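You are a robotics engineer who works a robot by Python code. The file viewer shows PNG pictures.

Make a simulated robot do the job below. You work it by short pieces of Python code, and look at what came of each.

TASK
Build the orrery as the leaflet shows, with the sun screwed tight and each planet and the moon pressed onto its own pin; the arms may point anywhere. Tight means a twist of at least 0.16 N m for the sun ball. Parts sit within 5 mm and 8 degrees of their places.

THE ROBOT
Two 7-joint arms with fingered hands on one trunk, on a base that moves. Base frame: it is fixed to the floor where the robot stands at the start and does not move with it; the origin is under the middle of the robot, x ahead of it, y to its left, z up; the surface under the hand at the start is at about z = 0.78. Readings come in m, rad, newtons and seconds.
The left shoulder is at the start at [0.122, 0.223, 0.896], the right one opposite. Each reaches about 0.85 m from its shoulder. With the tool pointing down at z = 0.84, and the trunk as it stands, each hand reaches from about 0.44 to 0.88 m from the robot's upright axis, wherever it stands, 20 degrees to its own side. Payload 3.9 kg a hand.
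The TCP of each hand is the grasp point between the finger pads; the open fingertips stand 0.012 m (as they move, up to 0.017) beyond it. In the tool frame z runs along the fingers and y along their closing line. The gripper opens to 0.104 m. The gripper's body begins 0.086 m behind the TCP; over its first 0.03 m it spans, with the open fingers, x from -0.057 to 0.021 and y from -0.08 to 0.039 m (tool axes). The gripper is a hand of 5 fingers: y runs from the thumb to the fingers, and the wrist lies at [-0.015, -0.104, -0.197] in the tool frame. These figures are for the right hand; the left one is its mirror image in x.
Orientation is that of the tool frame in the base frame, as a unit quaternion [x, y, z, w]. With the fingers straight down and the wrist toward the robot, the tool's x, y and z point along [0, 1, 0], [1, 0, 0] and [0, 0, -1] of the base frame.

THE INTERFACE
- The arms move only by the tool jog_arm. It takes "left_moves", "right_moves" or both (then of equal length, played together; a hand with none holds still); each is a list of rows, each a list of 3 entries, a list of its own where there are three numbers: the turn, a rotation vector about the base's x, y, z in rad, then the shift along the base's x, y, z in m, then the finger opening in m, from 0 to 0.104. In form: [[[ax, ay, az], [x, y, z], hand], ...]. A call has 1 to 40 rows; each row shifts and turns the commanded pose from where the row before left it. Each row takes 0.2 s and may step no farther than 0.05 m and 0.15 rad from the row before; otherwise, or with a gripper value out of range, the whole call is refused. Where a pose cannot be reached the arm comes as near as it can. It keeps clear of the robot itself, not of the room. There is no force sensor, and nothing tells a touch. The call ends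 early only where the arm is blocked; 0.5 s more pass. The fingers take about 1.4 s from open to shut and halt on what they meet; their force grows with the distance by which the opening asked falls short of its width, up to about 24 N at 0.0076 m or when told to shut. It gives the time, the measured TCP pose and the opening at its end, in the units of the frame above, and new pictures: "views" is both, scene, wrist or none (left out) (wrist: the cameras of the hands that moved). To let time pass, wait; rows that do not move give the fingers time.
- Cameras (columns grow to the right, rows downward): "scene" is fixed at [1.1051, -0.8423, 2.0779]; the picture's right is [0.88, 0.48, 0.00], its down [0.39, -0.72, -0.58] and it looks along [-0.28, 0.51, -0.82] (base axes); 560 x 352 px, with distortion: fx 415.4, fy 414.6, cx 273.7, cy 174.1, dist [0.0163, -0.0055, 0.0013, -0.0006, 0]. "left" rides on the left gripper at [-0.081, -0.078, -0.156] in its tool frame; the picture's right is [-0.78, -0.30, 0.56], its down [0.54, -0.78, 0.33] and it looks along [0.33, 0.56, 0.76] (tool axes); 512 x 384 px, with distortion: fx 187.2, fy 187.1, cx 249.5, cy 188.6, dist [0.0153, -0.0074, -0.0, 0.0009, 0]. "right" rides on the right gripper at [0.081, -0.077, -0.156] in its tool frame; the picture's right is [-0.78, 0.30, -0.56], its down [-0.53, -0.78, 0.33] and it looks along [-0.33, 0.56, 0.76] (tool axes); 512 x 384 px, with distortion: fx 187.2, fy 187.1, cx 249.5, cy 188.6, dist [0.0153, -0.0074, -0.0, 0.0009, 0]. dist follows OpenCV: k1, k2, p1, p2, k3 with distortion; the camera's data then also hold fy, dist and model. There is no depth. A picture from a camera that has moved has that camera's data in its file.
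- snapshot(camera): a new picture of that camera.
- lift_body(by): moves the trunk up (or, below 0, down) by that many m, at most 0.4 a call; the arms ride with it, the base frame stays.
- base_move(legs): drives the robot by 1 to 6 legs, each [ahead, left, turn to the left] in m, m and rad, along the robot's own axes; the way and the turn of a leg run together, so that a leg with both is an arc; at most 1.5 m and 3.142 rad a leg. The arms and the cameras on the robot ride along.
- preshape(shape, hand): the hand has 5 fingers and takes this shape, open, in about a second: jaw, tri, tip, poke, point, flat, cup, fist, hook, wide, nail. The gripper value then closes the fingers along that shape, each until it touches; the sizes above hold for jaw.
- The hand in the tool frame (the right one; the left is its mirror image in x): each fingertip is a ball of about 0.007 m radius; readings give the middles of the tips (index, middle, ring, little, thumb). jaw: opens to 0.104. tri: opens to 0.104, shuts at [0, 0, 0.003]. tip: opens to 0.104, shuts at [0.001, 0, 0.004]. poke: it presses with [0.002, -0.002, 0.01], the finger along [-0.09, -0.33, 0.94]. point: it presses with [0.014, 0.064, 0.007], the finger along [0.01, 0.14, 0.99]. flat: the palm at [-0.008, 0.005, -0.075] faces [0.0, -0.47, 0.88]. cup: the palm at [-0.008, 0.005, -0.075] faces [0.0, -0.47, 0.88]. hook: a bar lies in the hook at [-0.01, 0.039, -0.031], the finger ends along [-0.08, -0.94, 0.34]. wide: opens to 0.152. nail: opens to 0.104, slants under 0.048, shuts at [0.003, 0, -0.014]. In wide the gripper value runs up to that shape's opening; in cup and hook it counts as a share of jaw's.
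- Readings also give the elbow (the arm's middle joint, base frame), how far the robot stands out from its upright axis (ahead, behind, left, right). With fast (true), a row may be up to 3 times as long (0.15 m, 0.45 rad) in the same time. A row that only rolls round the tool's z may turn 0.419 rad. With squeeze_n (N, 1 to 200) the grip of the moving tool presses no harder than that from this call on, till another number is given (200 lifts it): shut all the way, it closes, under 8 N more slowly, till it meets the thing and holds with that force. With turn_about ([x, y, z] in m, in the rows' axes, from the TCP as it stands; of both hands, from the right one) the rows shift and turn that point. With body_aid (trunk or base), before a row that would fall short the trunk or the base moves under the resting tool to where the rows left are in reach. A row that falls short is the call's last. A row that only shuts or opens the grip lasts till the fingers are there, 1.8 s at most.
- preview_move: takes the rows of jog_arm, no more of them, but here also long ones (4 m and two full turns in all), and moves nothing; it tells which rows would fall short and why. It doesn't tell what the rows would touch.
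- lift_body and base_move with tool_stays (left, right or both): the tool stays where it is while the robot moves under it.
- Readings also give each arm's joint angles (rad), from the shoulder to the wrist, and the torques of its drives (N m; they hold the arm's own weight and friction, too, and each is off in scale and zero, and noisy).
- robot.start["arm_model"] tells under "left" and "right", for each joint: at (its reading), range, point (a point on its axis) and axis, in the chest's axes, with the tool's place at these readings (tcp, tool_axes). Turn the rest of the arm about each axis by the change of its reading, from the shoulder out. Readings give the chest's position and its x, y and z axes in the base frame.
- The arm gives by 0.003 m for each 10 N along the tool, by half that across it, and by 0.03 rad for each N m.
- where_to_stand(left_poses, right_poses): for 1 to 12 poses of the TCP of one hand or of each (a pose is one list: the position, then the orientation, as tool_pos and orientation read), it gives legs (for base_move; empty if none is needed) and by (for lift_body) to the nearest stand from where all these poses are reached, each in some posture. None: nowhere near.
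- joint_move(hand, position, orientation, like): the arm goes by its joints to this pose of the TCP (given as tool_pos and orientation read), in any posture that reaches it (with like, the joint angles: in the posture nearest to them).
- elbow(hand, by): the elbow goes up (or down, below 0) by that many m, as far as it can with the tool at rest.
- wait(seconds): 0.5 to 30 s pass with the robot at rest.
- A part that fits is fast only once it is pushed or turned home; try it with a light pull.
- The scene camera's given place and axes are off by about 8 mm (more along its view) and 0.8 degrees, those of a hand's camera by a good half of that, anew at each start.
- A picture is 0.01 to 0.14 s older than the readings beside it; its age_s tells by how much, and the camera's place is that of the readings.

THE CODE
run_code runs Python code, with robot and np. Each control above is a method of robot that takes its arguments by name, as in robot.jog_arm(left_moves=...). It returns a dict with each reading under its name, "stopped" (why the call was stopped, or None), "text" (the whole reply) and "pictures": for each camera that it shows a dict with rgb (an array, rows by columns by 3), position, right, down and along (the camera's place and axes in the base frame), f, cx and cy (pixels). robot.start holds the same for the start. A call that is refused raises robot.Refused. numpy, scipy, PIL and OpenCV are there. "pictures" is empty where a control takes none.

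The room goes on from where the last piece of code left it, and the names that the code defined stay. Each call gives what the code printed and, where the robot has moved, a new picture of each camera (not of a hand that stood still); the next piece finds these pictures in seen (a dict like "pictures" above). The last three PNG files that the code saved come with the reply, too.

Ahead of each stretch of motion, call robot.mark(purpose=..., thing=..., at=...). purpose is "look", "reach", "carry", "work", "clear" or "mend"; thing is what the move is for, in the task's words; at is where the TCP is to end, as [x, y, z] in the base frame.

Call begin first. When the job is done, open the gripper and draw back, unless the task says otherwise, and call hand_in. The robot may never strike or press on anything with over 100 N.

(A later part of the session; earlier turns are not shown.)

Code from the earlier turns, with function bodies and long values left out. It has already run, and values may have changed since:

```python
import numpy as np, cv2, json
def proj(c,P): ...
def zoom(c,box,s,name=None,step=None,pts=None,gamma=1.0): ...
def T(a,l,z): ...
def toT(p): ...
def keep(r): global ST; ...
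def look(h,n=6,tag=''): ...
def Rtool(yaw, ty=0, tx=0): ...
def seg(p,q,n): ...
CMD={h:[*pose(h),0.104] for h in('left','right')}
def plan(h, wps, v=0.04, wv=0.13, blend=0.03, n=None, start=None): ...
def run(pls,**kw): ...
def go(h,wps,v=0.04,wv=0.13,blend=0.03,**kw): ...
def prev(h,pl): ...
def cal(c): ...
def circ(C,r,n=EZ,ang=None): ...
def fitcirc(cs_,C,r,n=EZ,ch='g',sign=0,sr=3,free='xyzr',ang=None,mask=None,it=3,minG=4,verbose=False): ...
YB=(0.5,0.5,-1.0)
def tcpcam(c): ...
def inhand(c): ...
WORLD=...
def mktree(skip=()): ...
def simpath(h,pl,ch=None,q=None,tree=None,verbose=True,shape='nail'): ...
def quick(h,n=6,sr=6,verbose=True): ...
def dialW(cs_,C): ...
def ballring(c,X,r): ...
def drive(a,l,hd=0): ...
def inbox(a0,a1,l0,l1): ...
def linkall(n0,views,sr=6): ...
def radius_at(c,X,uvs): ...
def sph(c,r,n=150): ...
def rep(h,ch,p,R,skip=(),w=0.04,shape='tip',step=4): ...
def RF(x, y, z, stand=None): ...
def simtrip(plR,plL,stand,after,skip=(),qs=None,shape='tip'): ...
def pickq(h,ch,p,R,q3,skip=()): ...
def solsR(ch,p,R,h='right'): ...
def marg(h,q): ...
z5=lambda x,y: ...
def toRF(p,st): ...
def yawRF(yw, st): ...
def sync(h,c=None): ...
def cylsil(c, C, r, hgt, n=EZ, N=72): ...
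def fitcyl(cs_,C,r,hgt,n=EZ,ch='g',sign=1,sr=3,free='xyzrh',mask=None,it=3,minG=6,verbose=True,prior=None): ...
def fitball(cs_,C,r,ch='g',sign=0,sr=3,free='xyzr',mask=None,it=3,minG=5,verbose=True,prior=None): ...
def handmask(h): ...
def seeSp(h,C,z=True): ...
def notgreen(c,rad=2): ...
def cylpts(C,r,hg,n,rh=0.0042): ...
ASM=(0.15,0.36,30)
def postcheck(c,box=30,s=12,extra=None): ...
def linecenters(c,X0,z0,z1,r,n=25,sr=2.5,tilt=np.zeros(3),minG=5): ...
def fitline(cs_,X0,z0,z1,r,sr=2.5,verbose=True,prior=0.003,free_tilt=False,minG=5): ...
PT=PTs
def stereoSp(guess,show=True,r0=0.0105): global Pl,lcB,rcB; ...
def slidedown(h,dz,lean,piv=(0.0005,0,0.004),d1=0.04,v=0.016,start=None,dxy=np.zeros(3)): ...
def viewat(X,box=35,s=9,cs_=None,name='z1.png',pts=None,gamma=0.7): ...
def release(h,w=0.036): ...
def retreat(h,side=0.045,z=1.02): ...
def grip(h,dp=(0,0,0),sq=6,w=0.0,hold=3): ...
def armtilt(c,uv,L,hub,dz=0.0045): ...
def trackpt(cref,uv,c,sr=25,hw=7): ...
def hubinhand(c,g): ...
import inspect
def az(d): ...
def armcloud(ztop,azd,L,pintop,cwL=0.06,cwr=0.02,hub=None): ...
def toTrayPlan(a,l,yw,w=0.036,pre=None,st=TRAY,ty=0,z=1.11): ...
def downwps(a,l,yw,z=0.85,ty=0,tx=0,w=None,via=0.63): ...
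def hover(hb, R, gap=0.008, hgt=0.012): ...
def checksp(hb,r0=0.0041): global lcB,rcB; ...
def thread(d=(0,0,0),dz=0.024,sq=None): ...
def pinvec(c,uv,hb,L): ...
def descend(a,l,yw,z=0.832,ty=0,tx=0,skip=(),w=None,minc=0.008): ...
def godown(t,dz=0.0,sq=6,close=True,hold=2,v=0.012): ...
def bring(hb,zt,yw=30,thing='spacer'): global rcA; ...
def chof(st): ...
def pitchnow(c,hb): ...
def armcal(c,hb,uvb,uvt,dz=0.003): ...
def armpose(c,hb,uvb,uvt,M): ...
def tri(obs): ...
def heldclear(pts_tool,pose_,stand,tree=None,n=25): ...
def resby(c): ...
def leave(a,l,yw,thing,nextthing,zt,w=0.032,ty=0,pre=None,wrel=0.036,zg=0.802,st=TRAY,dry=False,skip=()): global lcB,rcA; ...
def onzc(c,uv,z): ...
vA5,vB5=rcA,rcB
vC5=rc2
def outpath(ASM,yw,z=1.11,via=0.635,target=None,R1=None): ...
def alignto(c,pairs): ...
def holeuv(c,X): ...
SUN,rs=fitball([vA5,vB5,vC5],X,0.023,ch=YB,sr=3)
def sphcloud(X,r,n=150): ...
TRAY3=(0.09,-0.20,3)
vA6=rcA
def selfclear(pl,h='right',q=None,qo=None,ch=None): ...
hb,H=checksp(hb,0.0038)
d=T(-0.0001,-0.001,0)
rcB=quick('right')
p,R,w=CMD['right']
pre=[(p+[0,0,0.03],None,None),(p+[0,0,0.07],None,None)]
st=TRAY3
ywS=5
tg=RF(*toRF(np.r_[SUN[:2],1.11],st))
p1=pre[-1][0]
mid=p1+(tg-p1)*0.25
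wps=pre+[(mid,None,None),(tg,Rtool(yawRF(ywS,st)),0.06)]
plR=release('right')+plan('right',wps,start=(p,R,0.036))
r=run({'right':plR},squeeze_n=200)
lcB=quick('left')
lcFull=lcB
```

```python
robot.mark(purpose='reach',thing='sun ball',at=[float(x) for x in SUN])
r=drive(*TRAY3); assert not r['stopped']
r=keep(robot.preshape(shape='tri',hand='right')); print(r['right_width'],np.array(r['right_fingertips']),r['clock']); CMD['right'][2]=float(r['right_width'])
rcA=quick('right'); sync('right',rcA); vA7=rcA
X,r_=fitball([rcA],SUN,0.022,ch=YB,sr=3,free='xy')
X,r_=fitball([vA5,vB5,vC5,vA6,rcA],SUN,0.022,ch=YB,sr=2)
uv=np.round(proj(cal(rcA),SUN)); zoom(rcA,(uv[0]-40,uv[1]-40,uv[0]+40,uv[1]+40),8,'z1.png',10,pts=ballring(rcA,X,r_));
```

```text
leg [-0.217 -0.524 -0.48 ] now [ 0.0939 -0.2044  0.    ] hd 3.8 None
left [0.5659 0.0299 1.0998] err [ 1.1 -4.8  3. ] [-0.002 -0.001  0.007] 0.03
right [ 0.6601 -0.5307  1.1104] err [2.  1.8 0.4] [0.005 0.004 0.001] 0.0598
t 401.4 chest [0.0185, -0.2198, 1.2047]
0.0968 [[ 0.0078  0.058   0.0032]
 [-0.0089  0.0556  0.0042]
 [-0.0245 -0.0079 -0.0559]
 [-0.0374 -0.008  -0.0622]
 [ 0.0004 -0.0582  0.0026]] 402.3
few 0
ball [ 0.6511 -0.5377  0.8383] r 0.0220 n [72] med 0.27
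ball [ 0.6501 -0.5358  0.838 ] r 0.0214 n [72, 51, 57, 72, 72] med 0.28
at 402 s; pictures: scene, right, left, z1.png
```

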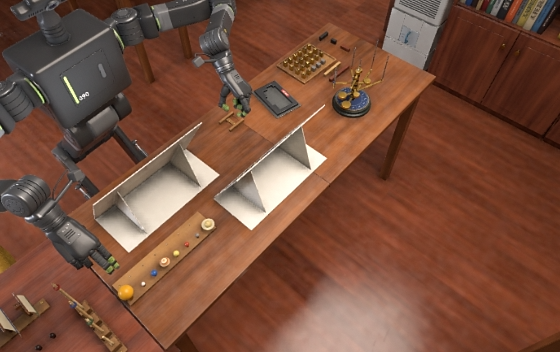

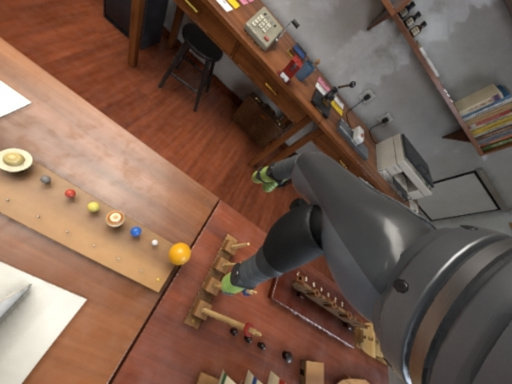

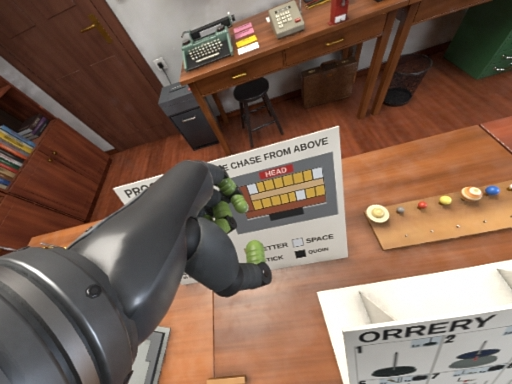

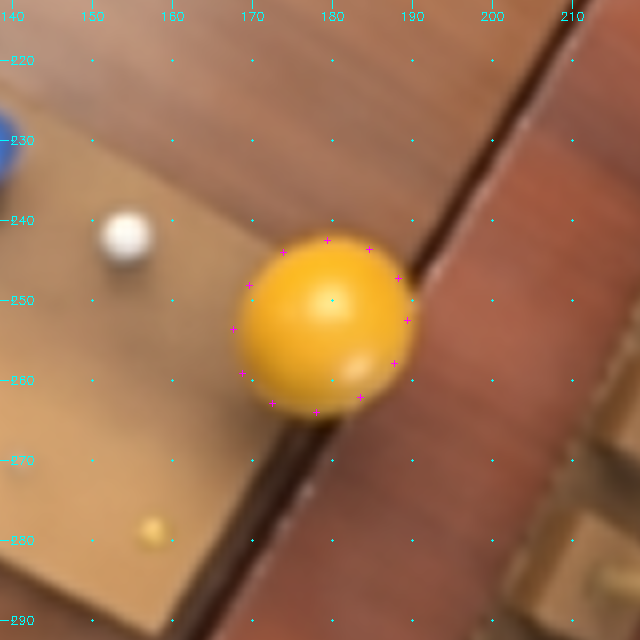

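```python
SUN=T(0.6503,-0.5362,0.8382); RS=Rtool(ywS); cS=np.array([-0.0004,0,0.002])
G=SUN-RS@cS
pl=plan('right',[(G+[0,0,0.08],RS,0.07),(G+[0,0,0.012],None,0.068)],v=0.04)+[(G+[0,0,0.005],RS,0.068),(G+[0,0,0.002],RS,0.068)]
simpath('right',pl,tree=mktree(('sun',)),shape='tip')
r=run({'right':pl})
rcB=quick('right'); p,R=tcpcam(rcB)
X,r_=fitball([rcB],SUN,0.0217,ch=YB,sr=4,free='xy'); print((X-p)@R, rcB['tips'][[0,1,4]])
X2,r2=fitball([rcB],X,0.0217,ch=YB,sr=2,free='xyz'); print((X2-p)@R)
zoom(rcB,(195,160,305,280),7,'z1.png',10,pts=ballring(rcB,X,r_),gamma=0.7);
```

```text
sim right 10 err 0.0001 lim 0.82(j6) fore:60 wrist:50 tips:38 curl:63 body:56 roll:56 cam:59 [ 1.32  1.1  -1.73  1.57  0.95 -0.65  0.81] [ 0.304 -0.697  1.157]
right T [ 0.6509 -0.5351  0.8433] err mm [0.6 0.7 1.1] rot [ 0.     0.    -0.005] w 0.0688 J [1.318, 1.098, -1.712, 1.585, 0.939, -0.668, 0.815] elb [ 0.302 -0.696  1.156]
["right joints allow a turn about the tool's z of: [2.618, -0.175]"]
t 404.8 chest [0.0206, -0.2181, 1.2045]
few 0
ball [ 0.6491 -0.5369  0.8382] r 0.0217 n [72] med 0.17
[-0.0023  0.0005  0.0057] [[ 0.0093  0.0414  0.0043]
 [-0.0092  0.0402  0.0038]
 [-0.0003 -0.0424  0.0034]]
ball [ 0.6493 -0.5371  0.8379] r 0.0217 n [72] med 0.20
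[-0.0025  0.0007  0.0061]
at 405 s; pictures: scene, right, z1.png
```

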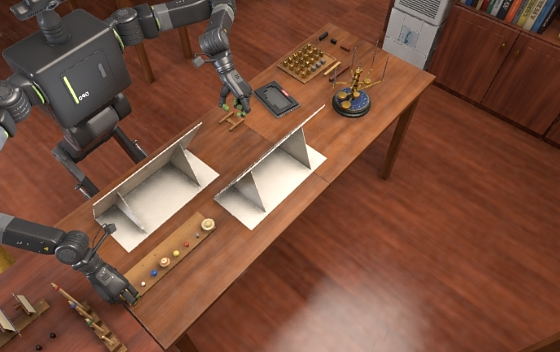

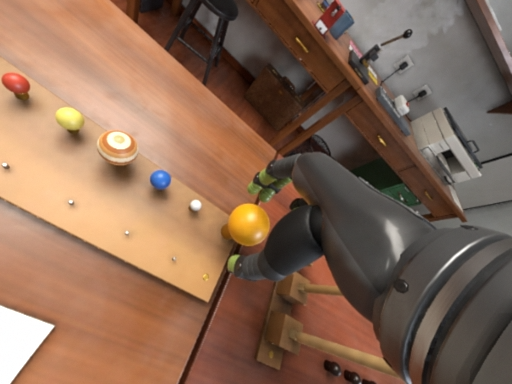

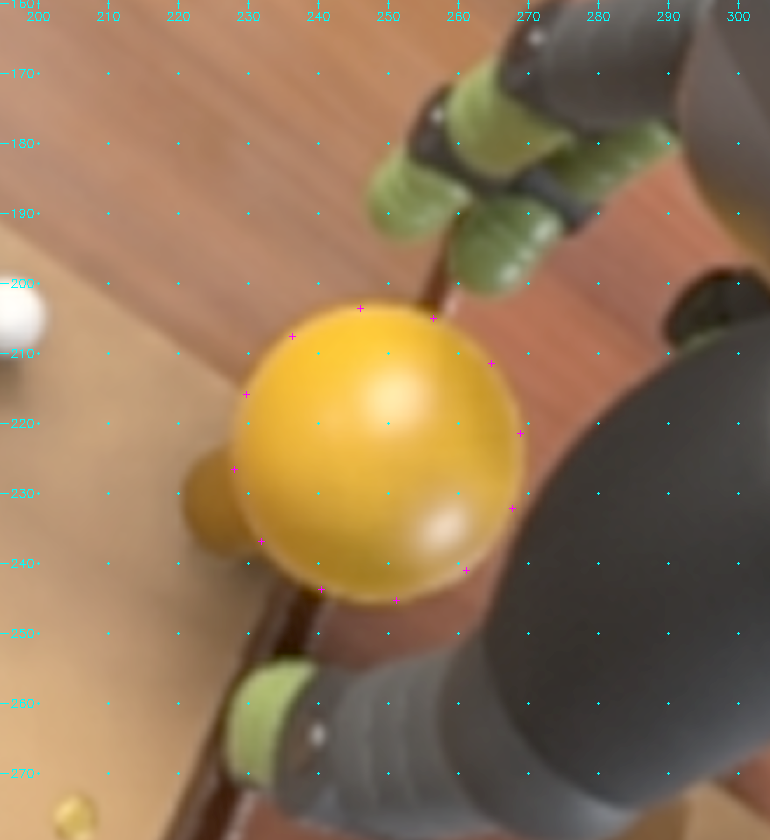

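```python
p,R,w=CMD['right']; d=R@np.array([-0.002,0.0008,0.0032])
r=run({'right':[(p+d,R,0.056),(p+d,R,0.056)]+[(p+d,R,0.0)]*4},squeeze_n=10)
rc0=quick('right'); p,R=tcpcam(rc0)
X,r_=fitball([rc0],X,0.0217,ch=YB,sr=4,free='xyz'); cS=(X-p)@R; print(cS, rc0['tips'][[0,1,4]],toT(p))
zoom(rc0,(195,160,305,280),7,'z1.png',10,pts=np.r_[ballring(rc0,X,r_),proj(cal(rc0),circ(np.r_[X[:2],0.790],0.0095)[0][::6])],gamma=0.7);
```

```text
right T [ 0.6508 -0.5367  0.8387] err mm [-0.5  1.  -0.3] rot [ 0.001 -0.002 -0.005] w 0.0349 J [1.309, 1.096, -1.712, 1.573, 0.937, -0.656, 0.813] elb [ 0.304 -0.696  1.153]
["right joints allow a turn about the tool's z of: [2.618, -0.175]"]
t 407.7 chest [0.0207, -0.2182, 1.2045]
few 0
ball [ 0.6506 -0.5395  0.8357] r 0.0217 n [69] med 0.23
[-0.0012  0.0002  0.0015] [[ 0.0083  0.0227  0.0031]
 [-0.0097  0.0246  0.0044]
 [ 0.0005 -0.0269  0.0031]] [ 0.6503 -0.5384  0.8372]
at 408 s; pictures: scene, right, z1.png
```

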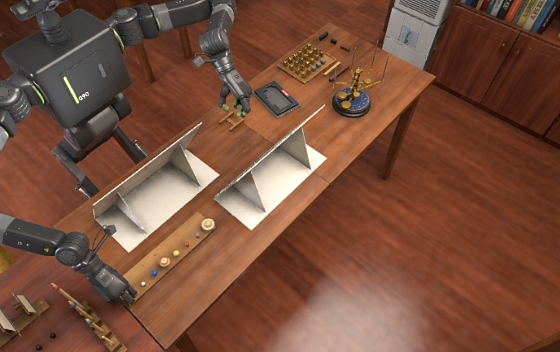

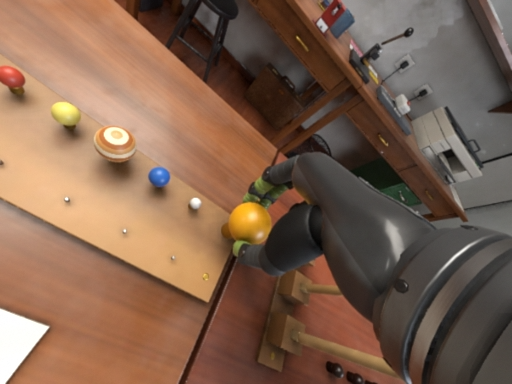

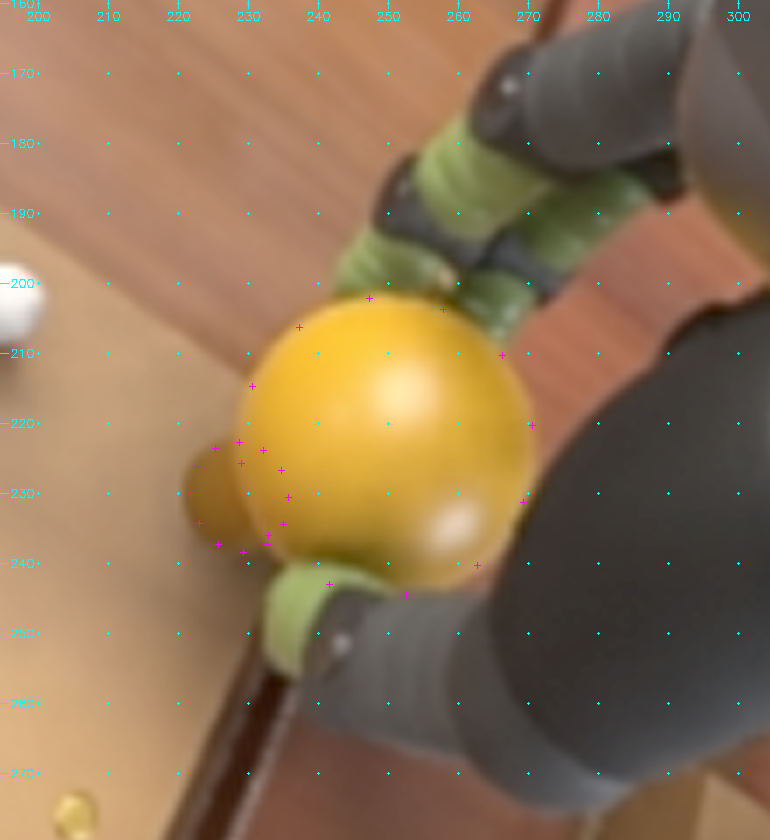

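```python
WORLD.pop('sun'); OT=mktree()
robot.mark(purpose='carry',thing='sun ball',at=[float(x) for x in np.r_[PT[:2],1.02]])
p,R,w=CMD['right']
r=run({'right':[(p+[0,0,z],R,0.0) for z in (0.004,0.012,0.024,0.04)]})
c=look('right'); X,r_=fitball([inhand(c)],cS,0.0217,ch=YB,sr=3,free='xyz')
zoom(c,(195,160,305,280),7,'z1.png',10,gamma=0.7)
ywT=130; p=CMD['right'][0]
tg=RF(*toRF(np.r_[PT[:2],1.15],ASM)); Rtg=Rtool(yawRF(ywT,ASM))
wps=[(np.r_[p[:2],1.09],None,None),(T(0.655,-0.45,1.15),Rtool(30),None),(tg,Rtg,None)]
plR=plan('right',wps)
o=simtrip(plR,None,ASM,{'right':[(PT+[0,0,0.055],Rtool(ywT),None),(PT+[0,0,0.04],Rtool(40),None),(PT+[0,0,0.04],Rtool(-50),None)]}); prev('right',plR)
ptsS=np.array([[0,0,0.05],[0,0,0.02]]); print(heldclear(ptsS,plR[-1][:2],ASM),min(OT.query(p+ptsS@R.T)[0].min() for p,R,w in plR))
```

```text
right T [ 0.6526 -0.5368  0.8808] err mm [1.4 0.9 1.8] rot [ 0.001 -0.002 -0.005] w 0.0342 J [1.375, 1.134, -1.677, 1.63, 1.012, -0.742, 0.75] elb [ 0.297 -0.706  1.17 ]
["right joints allow a turn about the tool's z of: [2.793, -1.92]"]
t 409.0 chest [0.0205, -0.2182, 1.2045]
ball [-0.0015  0.0002  0.0016] r 0.0217 n [68] med 0.19
sim right 21 err 0.0000 lim 0.37(j6) wrist:76 curl:62 body:55 roll:59 cam:61 [ 1.74  0.19 -1.3   0.67  2.04 -1.63 -1.14] [ 0.447 -0.447  1.259]
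drive right  tcp [0.666 0.603 1.15 ]
drive left  tcp [0.468 0.78  1.099]
sim right 29 err 0.0000 lim 0.05(j6) tips:21 curl:62 thenar:77 [ 1.66 -0.07 -1.69  0.86  1.21 -1.96  2.24] [0.533 0.376 1.224]
every row is in reach
0.05680615775739233 0.06454215363361035
at 409 s; pictures: scene, right, z1.png
```

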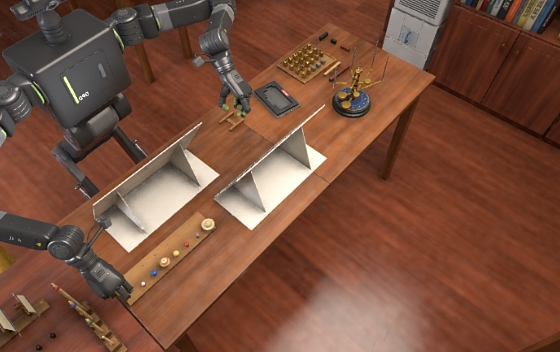

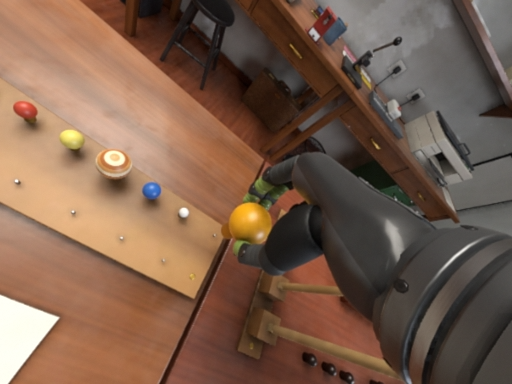

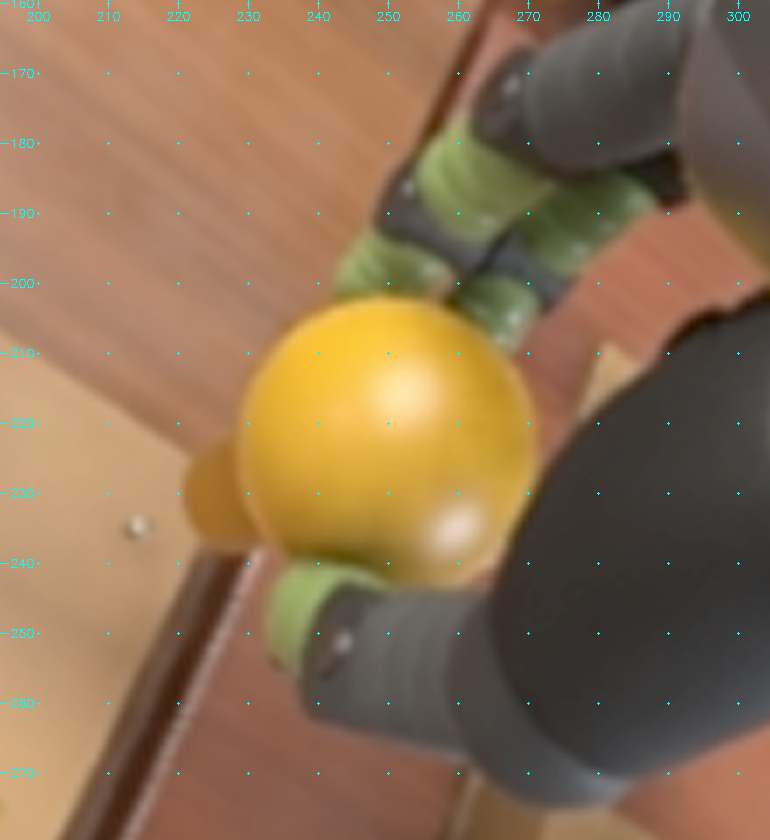

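```python
cS=X
r=run({'right':plR}); assert not r['stopped']
c=look('right'); X,r_=fitball([inhand(c)],cS,0.0217,ch=YB,sr=3,free='xyz')
if r['right_width']>0.03:
    r=drive(*ASM); rcA=quick('right'); sync('right',rcA); lcB=quick('left')
    RT=Rtool(ywT); tgt=PT+[0,0,0.048+0.014]-RT@cS
    r=go('right',[(tgt,RT,None)],v=0.035)
    rcB=quick('right'); lcB=quick('left'); p,R=tcpcam(rcB)
    X,r_=fitball([rcB,lcB],p+R@cS,0.0217,ch=YB,sr=3); print(toT(X-PT),(X-p)@R)
    viewat(PT+[0,0,0.035],40,8,pts=np.r_[seg(PT-[0,0,0.013],PT+[0,0,0.014],4),circ(X-[0,0,0.048],0.0095)[0][::6]])
```

```text
right T [ 0.6658 -0.2163  1.151 ] err mm [ 1.6 -2.   1. ] rot [-0.     0.002 -0.005] w 0.0342 J [1.726, 0.195, -1.253, 0.688, 1.998, -1.644, -1.127] elb [ 0.447 -0.449  1.26 ]
["right joints allow a turn about the tool's z of: [3.316, -0.175]"]
t 414.5 chest [0.0202, -0.2165, 1.2078]
ball [-0.0026  0.0009  0.0035] r 0.0217 n [72] med 0.29
leg [0.219 0.528 0.458] now [0.1548 0.363  0.    ] hd 28.6 None
left [0.4832 0.775  1.0977] err [ 1.7 -3.   0.9] [-0.003  0.     0.007] 0.03
right [0.6792 0.593  1.1519] err [ 2.8 -0.8  1.9] [-0.     0.002 -0.003] 0.0348
t 418.5 chest [0.2135, 0.309, 1.2086]
loc 22 med 0.12 [ 0.5 -0.  -1.4  0.6 -0.6 -3.1]
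loc 60 med 0.10 [-2.   0.6 -0.3  0.7 -1.9 -1.2]
right T [0.6651 0.6039 1.0385] err mm [ 0.2  1.8 -0. ] rot [-0.003  0.003 -0.005] w 0.0341 J [1.511, 0.243, -1.269, 0.855, 1.922, -1.473, -1.157] elb [0.589 0.277 1.197]
["right joints allow a turn about the tool's z of: [3.491, -0.349]"]
t 420.6 chest [0.2116, 0.3084, 1.2125]
loc 26 med 0.10 [-1.   0.2 -0.7 -1.2 -1.3 -5.1]
loc 64 med 0.09 [-1.5  0.4 -0.4  0.4 -1.3 -1.1]
ball [0.6657 0.603  1.0381] r 0.0217 n [58, 53] med 0.34
[-0.0002 -0.0002  0.0633] [-0.0012 -0.0005  0.0001]
at 421 s; pictures: scene, right, left, z1.png
```

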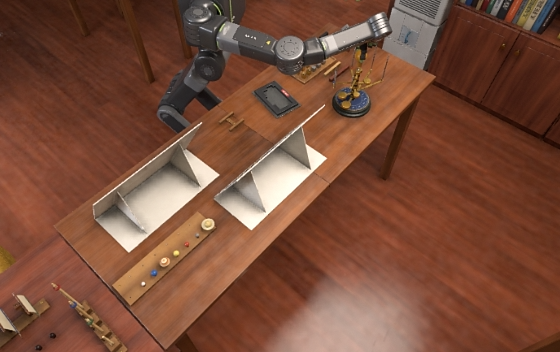

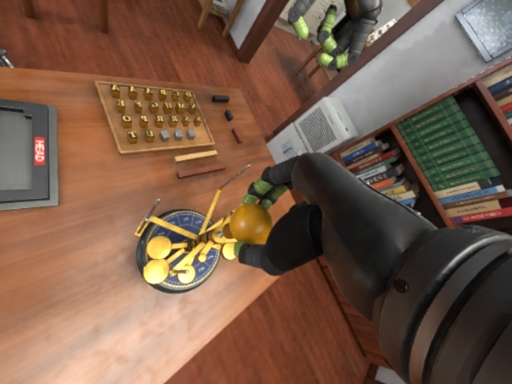

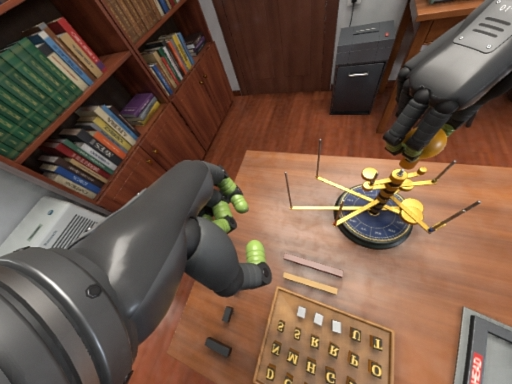

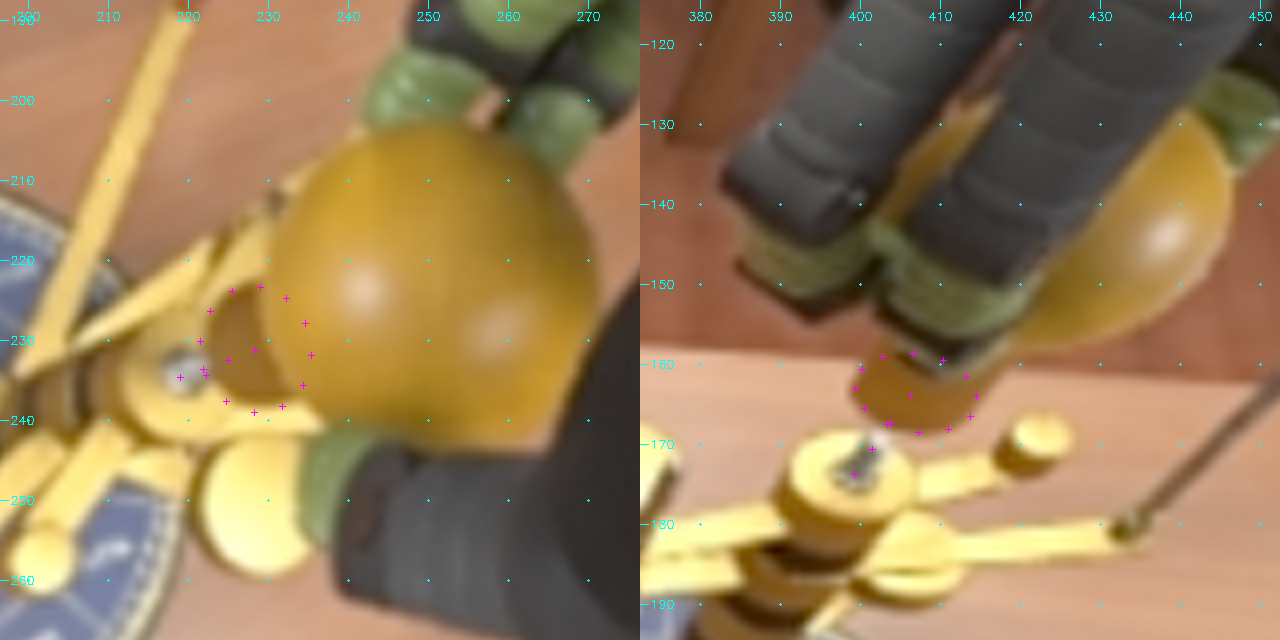

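```python
def nearang(c,X,half=80,n=33):
    # angles (for circ) of the rim half that faces the camera
    P,N=circ(X,0.01); v=cal(c)['position']-X; v[2]=0; v/=np.linalg.norm(v); k=np.argmax(N@v); a0=2*np.pi*k/len(P)
    return a0+np.radians(np.linspace(-half,half,n))
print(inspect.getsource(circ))
N0=X-[0,0,0.047]
o=fitcirc([rcB,lcB],N0,0.0092,sign=1,free='xyzr',sr=2,ang=[nearang(rcB,N0,75),nearang(lcB,N0,85)],verbose=True); NB=o[0]
print(toT(NB-PT),toT(NB-X))
viewat(PT+[0,0,0.012],20,15,pts=np.r_[seg(PT-[0,0,0.013],PT+[0,0,0.014],4),circ(NB,o[1])[0][::4]])
```

```text
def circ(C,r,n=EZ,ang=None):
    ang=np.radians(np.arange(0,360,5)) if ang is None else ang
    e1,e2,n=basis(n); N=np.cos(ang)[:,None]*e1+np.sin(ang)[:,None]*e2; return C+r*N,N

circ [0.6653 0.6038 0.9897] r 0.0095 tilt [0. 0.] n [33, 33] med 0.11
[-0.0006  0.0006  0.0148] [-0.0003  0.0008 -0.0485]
at 421 s; pictures: z1.png
```

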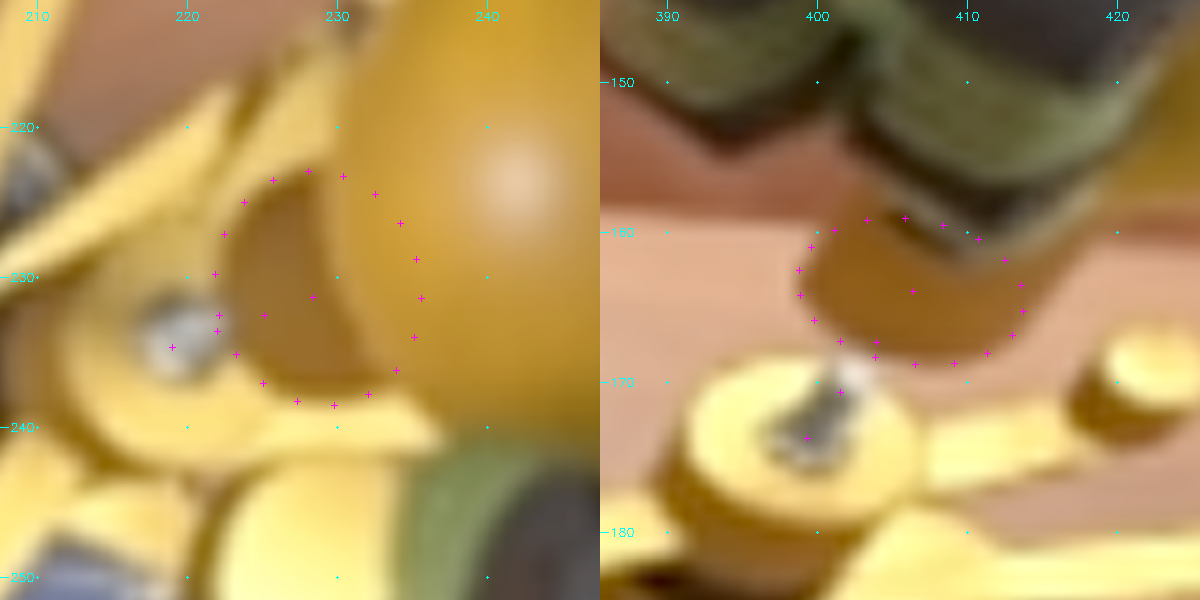

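```python
def sunnow(tag=''):
    global rcB,lcB
    rcB=quick('right',verbose=False); lcB=quick('left',verbose=False); p,R=tcpcam(rcB)
    Xi,_=fitball([inhand(rcB)],cS,0.0217,ch=YB,sr=3,free='xy',verbose=False)
    X,_=fitball([rcB,lcB],p+R@cS,0.0217,ch=YB,sr=3,free='xyz',verbose=False)
    print(tag,'sun-tip',np.round(1000*toT(X-PT),1),'tcp-tip',np.round(1000*toT(p-PT),1),'cmd z %.1f'%(1000*(CMD['right'][0]-PT)[2]),'in hand',np.round(1000*Xi,1),'tips',np.round(1000*rcB['tips'][[0,1,4]]).astype(int).tolist())
    print('   torques',ST['right_joint torques'] if 'right_joint torques' in ST else [k for k in ST if 'orq' in k],'dv',np.round(1000*rcB.get('dv',np.zeros(6)),1),np.round(1000*lcB.get('dv',np.zeros(6)),1))
    return X
cS=(X-tcpcam(rcB)[0])@tcpcam(rcB)[1]
X=sunnow('before')
p,R,w=CMD['right']; d=T(0.0004,-0.0004,0)
r=run({'right':[(p+d-[0,0,z],R,w) for z in (0.004,0.009,0.013,0.016,0.0185)]})
X=sunnow('down')
viewat(PT+[0,0,0.012],30,10,pts=circ(X-[0,0,0.0485],0.0095)[0][::4])
```

```text
before sun-tip [ 0.  -0.3 62.9] tcp-tip [-1.5 -0.8 63.4] cmd z 63.6 in hand [-1.3 -0.2  0.1] tips [[9, 22, 5], [-8, 23, 3], [0, -27, 2]]
   torques [27.11, -0.38, 8.01, 1.75, 0.68, 0.19, 0.05] dv [-1.2  0.3 -0.9 -0.8 -0.5 -5.1] [-1.5  0.4 -0.4  0.4 -1.3 -1.1]
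right T [0.6681 0.6018 1.0249] err mm [2.8 0.1 4.9] rot [-0.     0.002 -0.005] w 0.034 J [1.484, 0.248, -1.269, 0.857, 1.908, -1.457, -1.176] elb [0.587 0.273 1.186]
["right joints allow a turn about the tool's z of: [3.491, -0.349]"]
t 421.9 chest [0.2113, 0.3082, 1.2127]
down sun-tip [ 1.2 -2.5 48.4] tcp-tip [-0.2 -3.  49. ] cmd z 45.1 in hand [-0.8 -0.5  0.1] tips [[9, 22, 5], [-8, 23, 3], [2, -27, 3]]
   torques [22.63, -0.95, 6.15, 1.66, 0.32, 0.14, 0.0] dv [-0.3  0.3 -1.6 -1.7 -1.1 -5.6] [-1.2  0.4 -0.3  0.8 -1.8 -0.7]
at 422 s; pictures: scene, right, z1.png
```

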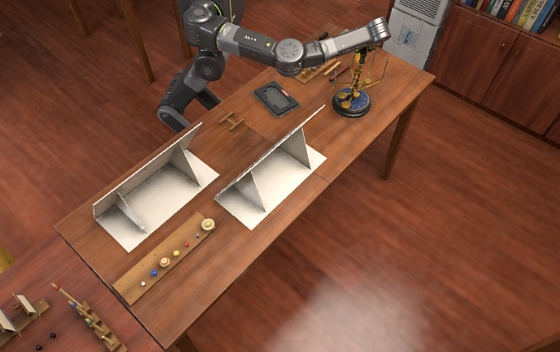

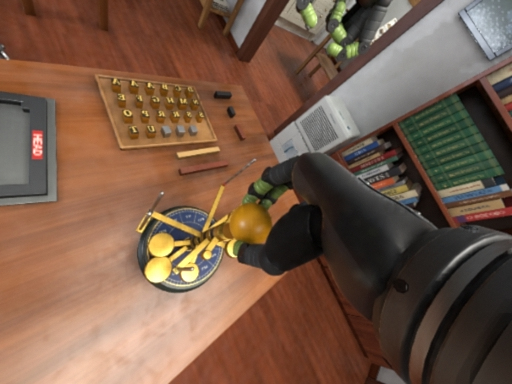

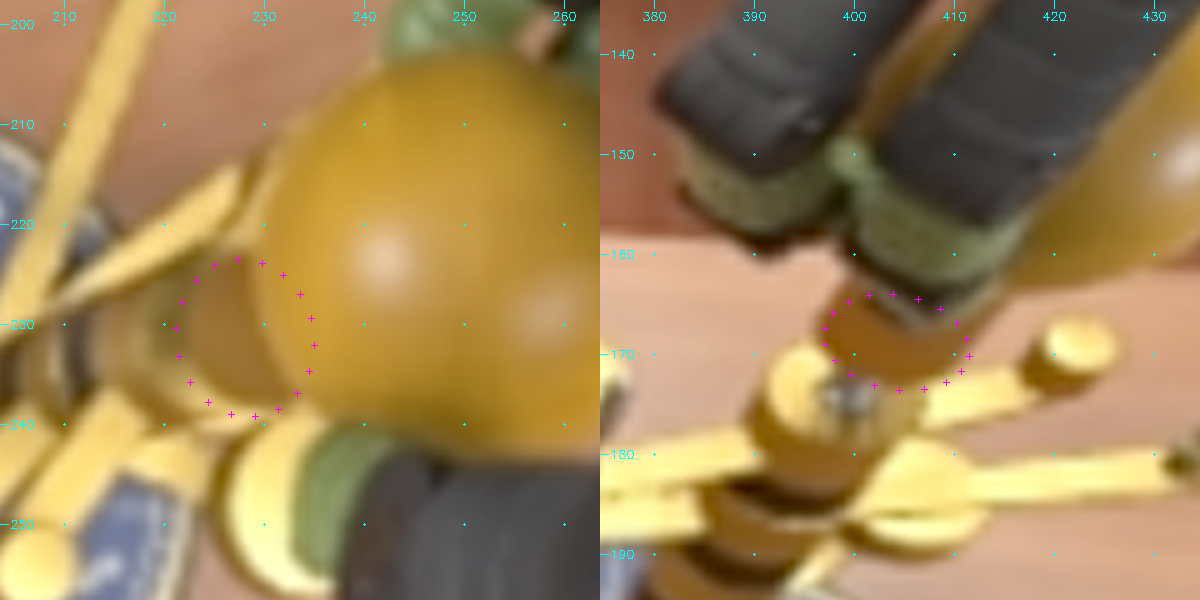

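```python
def neck(X):
    N0=np.r_[(X[:2]+PT[:2])/2,X[2]-0.0485]
    o=fitcirc([rcB,lcB],N0,0.0095,sign=1,free='xyz',sr=2,ang=[nearang(rcB,N0,75),nearang(lcB,N0,85)],verbose=True); NB=o[0]
    print('neck-tip',np.round(1000*toT(NB-PT),1),'neck-sun',np.round(1000*toT(NB-X),1))
    viewat(PT+[0,0,0.005],20,15,pts=np.r_[seg(PT-[0,0,0.013],PT,3),circ(NB,o[1])[0][::4]],gamma=0.9); return NB
NB=neck(X)
o=fitcirc([lcB],np.r_[PT[:2],0.9613],0.0108,sign=-1,free='xy',sr=2,verbose=True,ang=[nearang(lcB,PT,110)])
o=fitcirc([lcFull],np.r_[PT[:2],0.9613],0.0108,sign=-1,free='xy',sr=2,verbose=True,ang=[nearang(lcB,PT,110)])
```

```text
circ [0.667  0.602  0.9753] r 0.0095 tilt [0. 0.] n [18, 32] med 0.10
neck-tip [ 1.1 -1.2  0.4] neck-sun [ -0.1   1.3 -48. ]
circ [0.6657 0.6027 0.9613] r 0.0108 tilt [0. 0.] n [27] med 0.14
circ [0.6658 0.6032 0.9613] r 0.0108 tilt [0. 0.] n [33] med 0.10
at 422 s; pictures: z1.png
```

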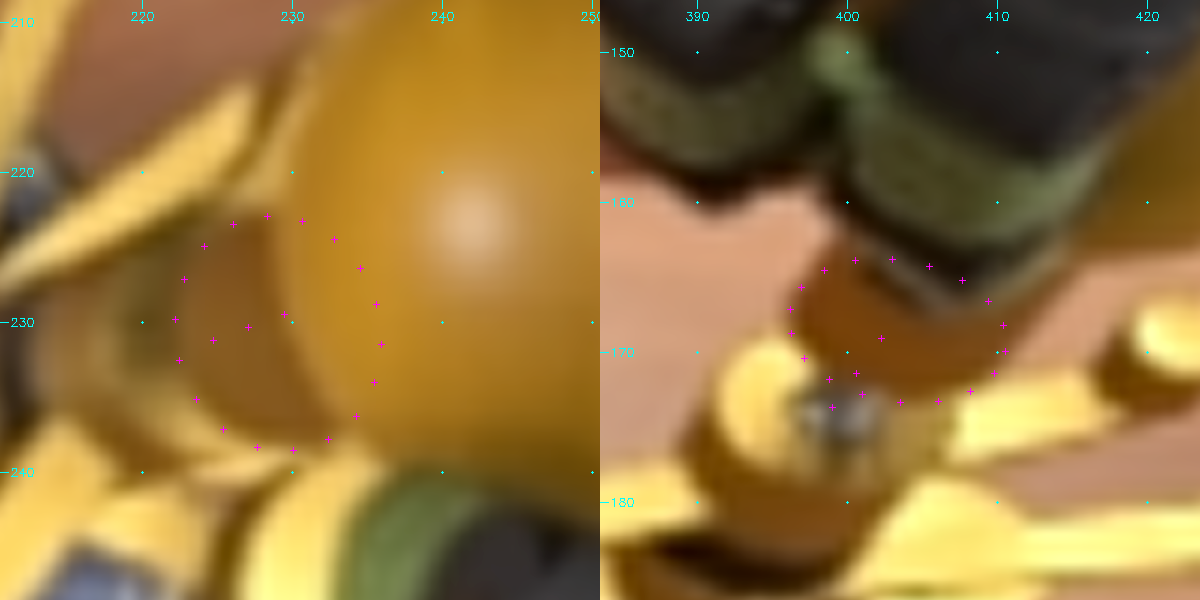

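```python
robot.mark(purpose='work',thing='sun ball',at=[float(x) for x in np.r_[PT[:2],1.011]])
p,R,w=CMD['right']; d=T(-0.0006,0.001,0)
r=run({'right':[(p+[0,0,0.002],R,w),(p+d+[0,0,0.002],R,w)]})
X=sunnow('eased'); NB=neck(X)
```

```text
right T [0.6672 0.6031 1.0226] err mm [2.6 0.5 0.6] rot [-0.003  0.003 -0.005] w 0.0341 J [1.484, 0.244, -1.269, 0.857, 1.906, -1.457, -1.173] elb [0.585 0.272 1.185]
["right joints allow a turn about the tool's z of: [3.491, -0.349]"]
t 422.7 chest [0.2115, 0.3081, 1.2126]
eased sun-tip [ 0.9 -2.3 48.4] tcp-tip [-0.5 -2.6 48.1] cmd z 47.1 in hand [-1.7 -0.8  0.1] tips [[9, 22, 5], [-9, 22, 3], [2, -27, 3]]
   torques [23.83, -0.92, 6.3, 1.73, 0.51, 0.12, 0.01] dv [-1.3  0.  -0.9 -1.1  0.1 -4.4] [-1.   0.4 -0.5  0.6 -2.1 -0.5]
circ [0.6671 0.602  0.9749] r 0.0095 tilt [0. 0.] n [18, 33] med 0.10
neck-tip [ 1.2 -1.2  0. ] neck-sun [  0.3   1.1 -48.4]
at 423 s; pictures: scene, z1.png
```

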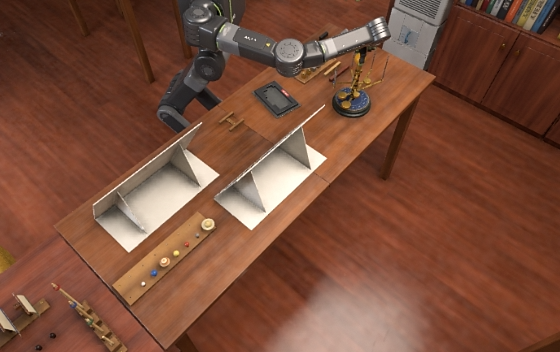

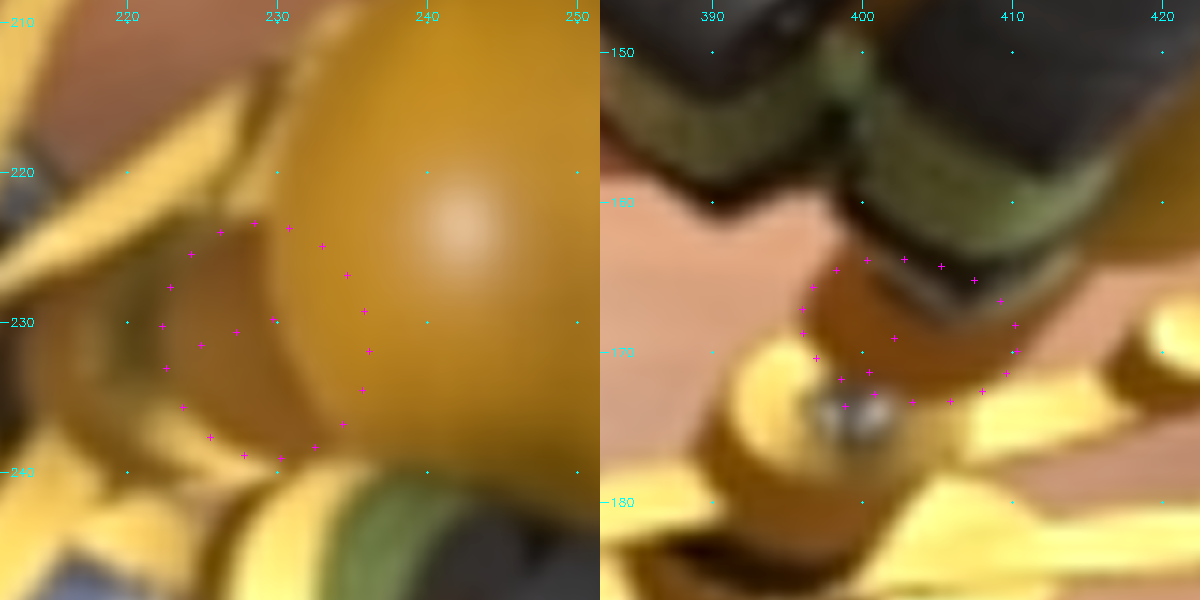

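```python
p,R,w=CMD['right']; d=T(-0.0008,0.0006,0)
r=run({'right':[(p+[0,0,0.003],R,w),(p+d+[0,0,0.003],R,w)]})
X=sunnow('lifted'); NB=neck(X)
```

```text
right T [0.6647 0.6026 1.0247] err mm [ 0.8 -0.6 -0.3] rot [-0.     0.002 -0.003] w 0.0341 J [1.485, 0.243, -1.267, 0.862, 1.906, -1.457, -1.166] elb [0.585 0.272 1.185]
["right joints allow a turn about the tool's z of: [3.491, -0.349]"]
t 423.4 chest [0.2126, 0.3086, 1.2132]
lifted sun-tip [-0.3 -0.8 49.1] tcp-tip [-2.1 -1.3 49.5] cmd z 50.1 in hand [-1.8 -0.6  0.1] tips [[9, 22, 5], [-10, 24, 3], [2, -27, 3]]
   torques [27.26, -0.37, 8.24, 1.61, 0.61, 0.25, 0.07] dv [-1.3  0.6 -1.1 -1.7 -0.8 -5.2] [-1.2  0.3 -0.3  0.4 -1.8 -0.7]
circ [0.6653 0.6029 0.9761] r 0.0095 tilt [0. 0.] n [19, 33] med 0.08
neck-tip [-0.6 -0.3  1.2] neck-sun [ -0.3   0.4 -47.9]
at 423 s; pictures: scene, z1.png
```

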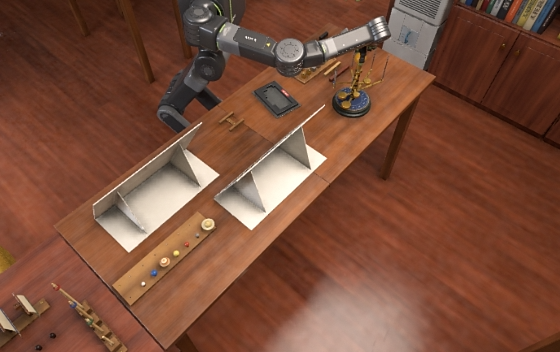

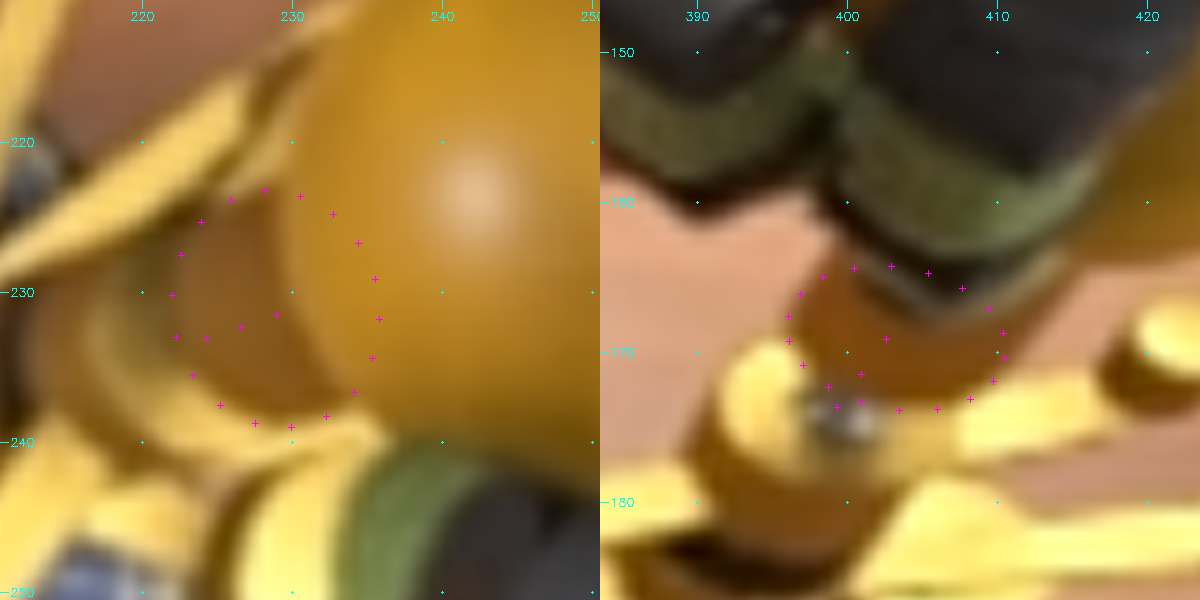

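```python
p,R,w=CMD['right']; d=T(0,0.0004,0)
r=run({'right':[(p+d-[0,0,0.0015],R,w),(p+d-[0,0,0.0032],R,w)]})
X=sunnow('down'); NB=neck(X)
```

```text
right T [0.6645 0.6054 1.0218] err mm [ 0.7  1.7 -0. ] rot [-0.     0.002 -0.003] w 0.0341 J [1.482, 0.241, -1.267, 0.857, 1.904, -1.456, -1.169] elb [0.586 0.273 1.184]
["right joints allow a turn about the tool's z of: [3.491, -0.349]"]
t 424.3 chest [0.2125, 0.3087, 1.2132]
down sun-tip [ 0.3  0.8 47.4] tcp-tip [-1.6  0.4 47.4] cmd z 46.9 in hand [-1.8 -0.9  0.1] tips [[9, 22, 5], [-10, 24, 3], [2, -27, 3]]
   torques [25.43, 0.44, 7.41, 2.05, 0.59, 0.31, 0.08] dv [-0.4  0.4 -0.3 -0.2 -1.9 -5.1] [-1.4  0.4 -0.4  0.5 -1.5 -0.9]
circ [0.6653 0.6042 0.9741] r 0.0095 tilt [0. 0.] n [26, 30] med 0.11
neck-tip [-0.6  1.  -0.8] neck-sun [ -0.9   0.2 -48.2]
at 424 s; pictures: scene, z1.png
```

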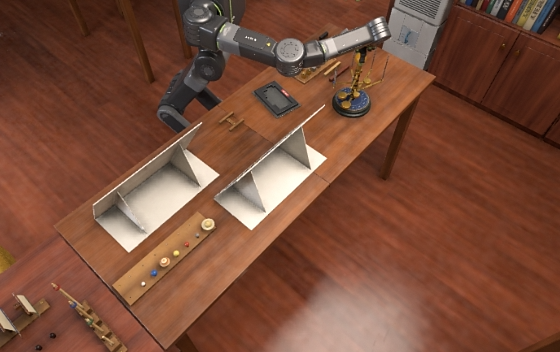

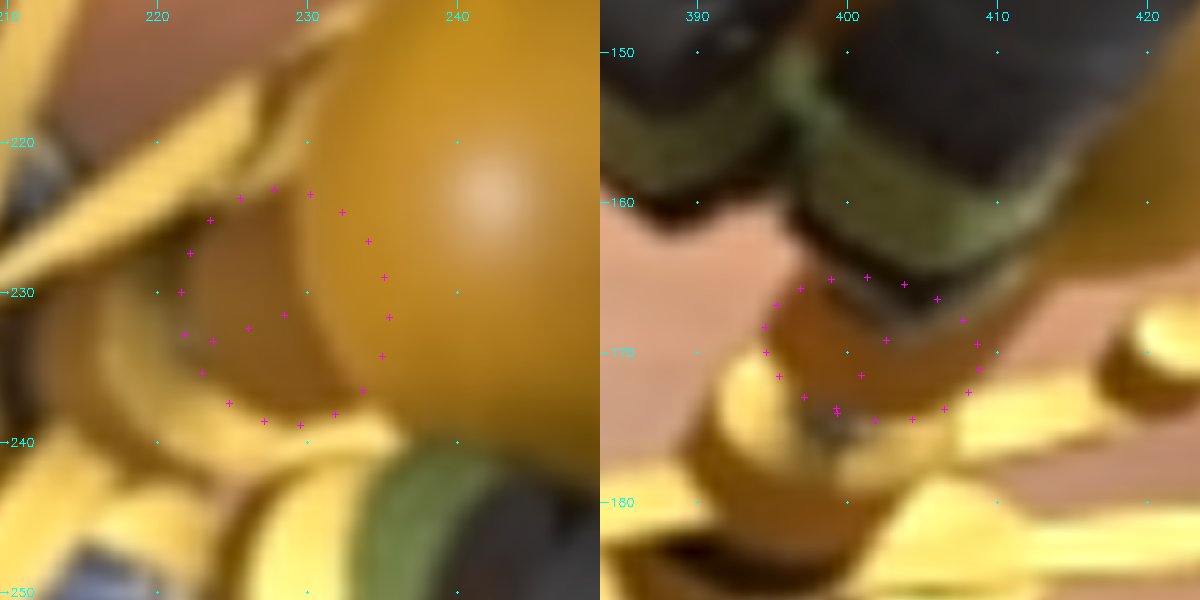

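```python
p,R,w=CMD['right']; d=T(0,-0.0003,0)
r=run({'right':[(p+d-[0,0,0.0015],R,w),(p+d-[0,0,0.003],R,w)]})
X=sunnow('down'); NB=neck(X)
```

```text
right T [0.6652 0.6042 1.0183] err mm [ 1.4  0.8 -0.5] rot [-0.002  0.001 -0.005] w 0.0349 J [1.475, 0.243, -1.267, 0.86, 1.901, -1.45, -1.173] elb [0.586 0.271 1.182]
["right joints allow a turn about the tool's z of: [3.491, -0.349]"]
t 425.1 chest [0.2126, 0.3086, 1.2132]
down sun-tip [ 0.4 -0.2 43.9] tcp-tip [-1.9 -1.2 44. ] cmd z 43.9 in hand [-2.4 -0.6  0.1] tips [[8, 22, 3], [-8, 23, 4], [-2, -28, 3]]
   torques [26.68, -0.4, 7.92, 1.58, 0.64, 0.21, 0.04] dv [-0.5 -0.1 -2.2  0.9 -0.1 -4.9] [-1.3  0.3 -0.4  0.4 -1.5 -0.8]
circ [0.6632 0.6027 0.9696] r 0.0095 tilt [0. 0.] n [23, 32] med 0.27
neck-tip [-2.8 -0.5 -5.3] neck-sun [ -3.2  -0.3 -49.1]
at 425 s; pictures: scene, right, z1.png
```

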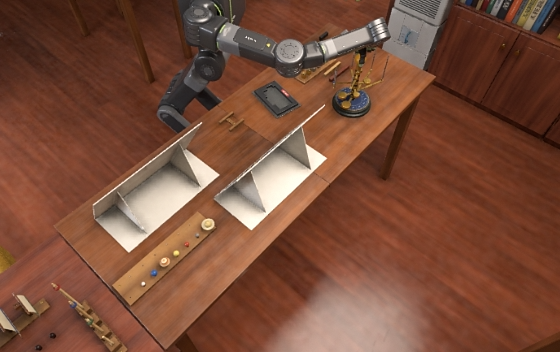

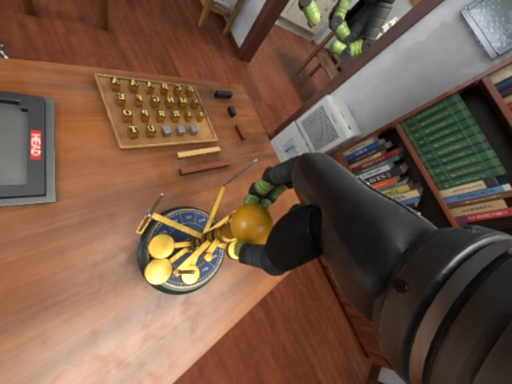

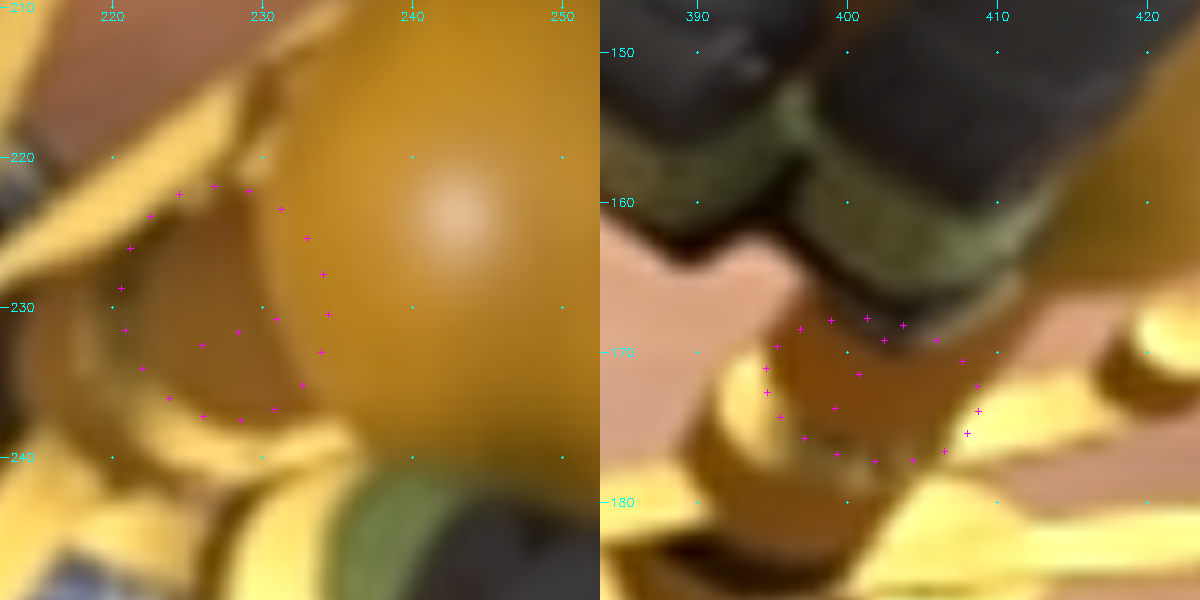

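```python
p,R,w=CMD['right']
r=run({'right':[(p-[0,0,0.0015],R,w),(p-[0,0,0.003],R,w)]})
X=sunnow('down'); viewat(PT+[0,0,0.005],20,15,gamma=0.9)
```

```text
right T [0.6649 0.6035 1.0176] err mm [1.  0.1 1.8] rot [-0.005  0.003 -0.   ] w 0.035 J [1.47, 0.243, -1.267, 0.862, 1.897, -1.449, -1.173] elb [0.588 0.275 1.179]
["right joints allow a turn about the tool's z of: [3.491, -0.349]"]
t 426.0 chest [0.2126, 0.3087, 1.2132]
down sun-tip [-0.4  0.5 41.1] tcp-tip [-2.  -0.5 40.9] cmd z 40.9 in hand [-1.8  0.3  0.1] tips [[8, 23, 4], [-8, 23, 4], [0, -26, 3]]
   torques [27.43, 0.31, 7.94, 1.99, 0.66, 0.32, 0.08] dv [-0.3 -0.  -1.  -0.1 -1.4 -2.8] [-1.2  0.4 -0.4  0.6 -1.6 -0.8]
at 426 s; pictures: scene, z1.png
```

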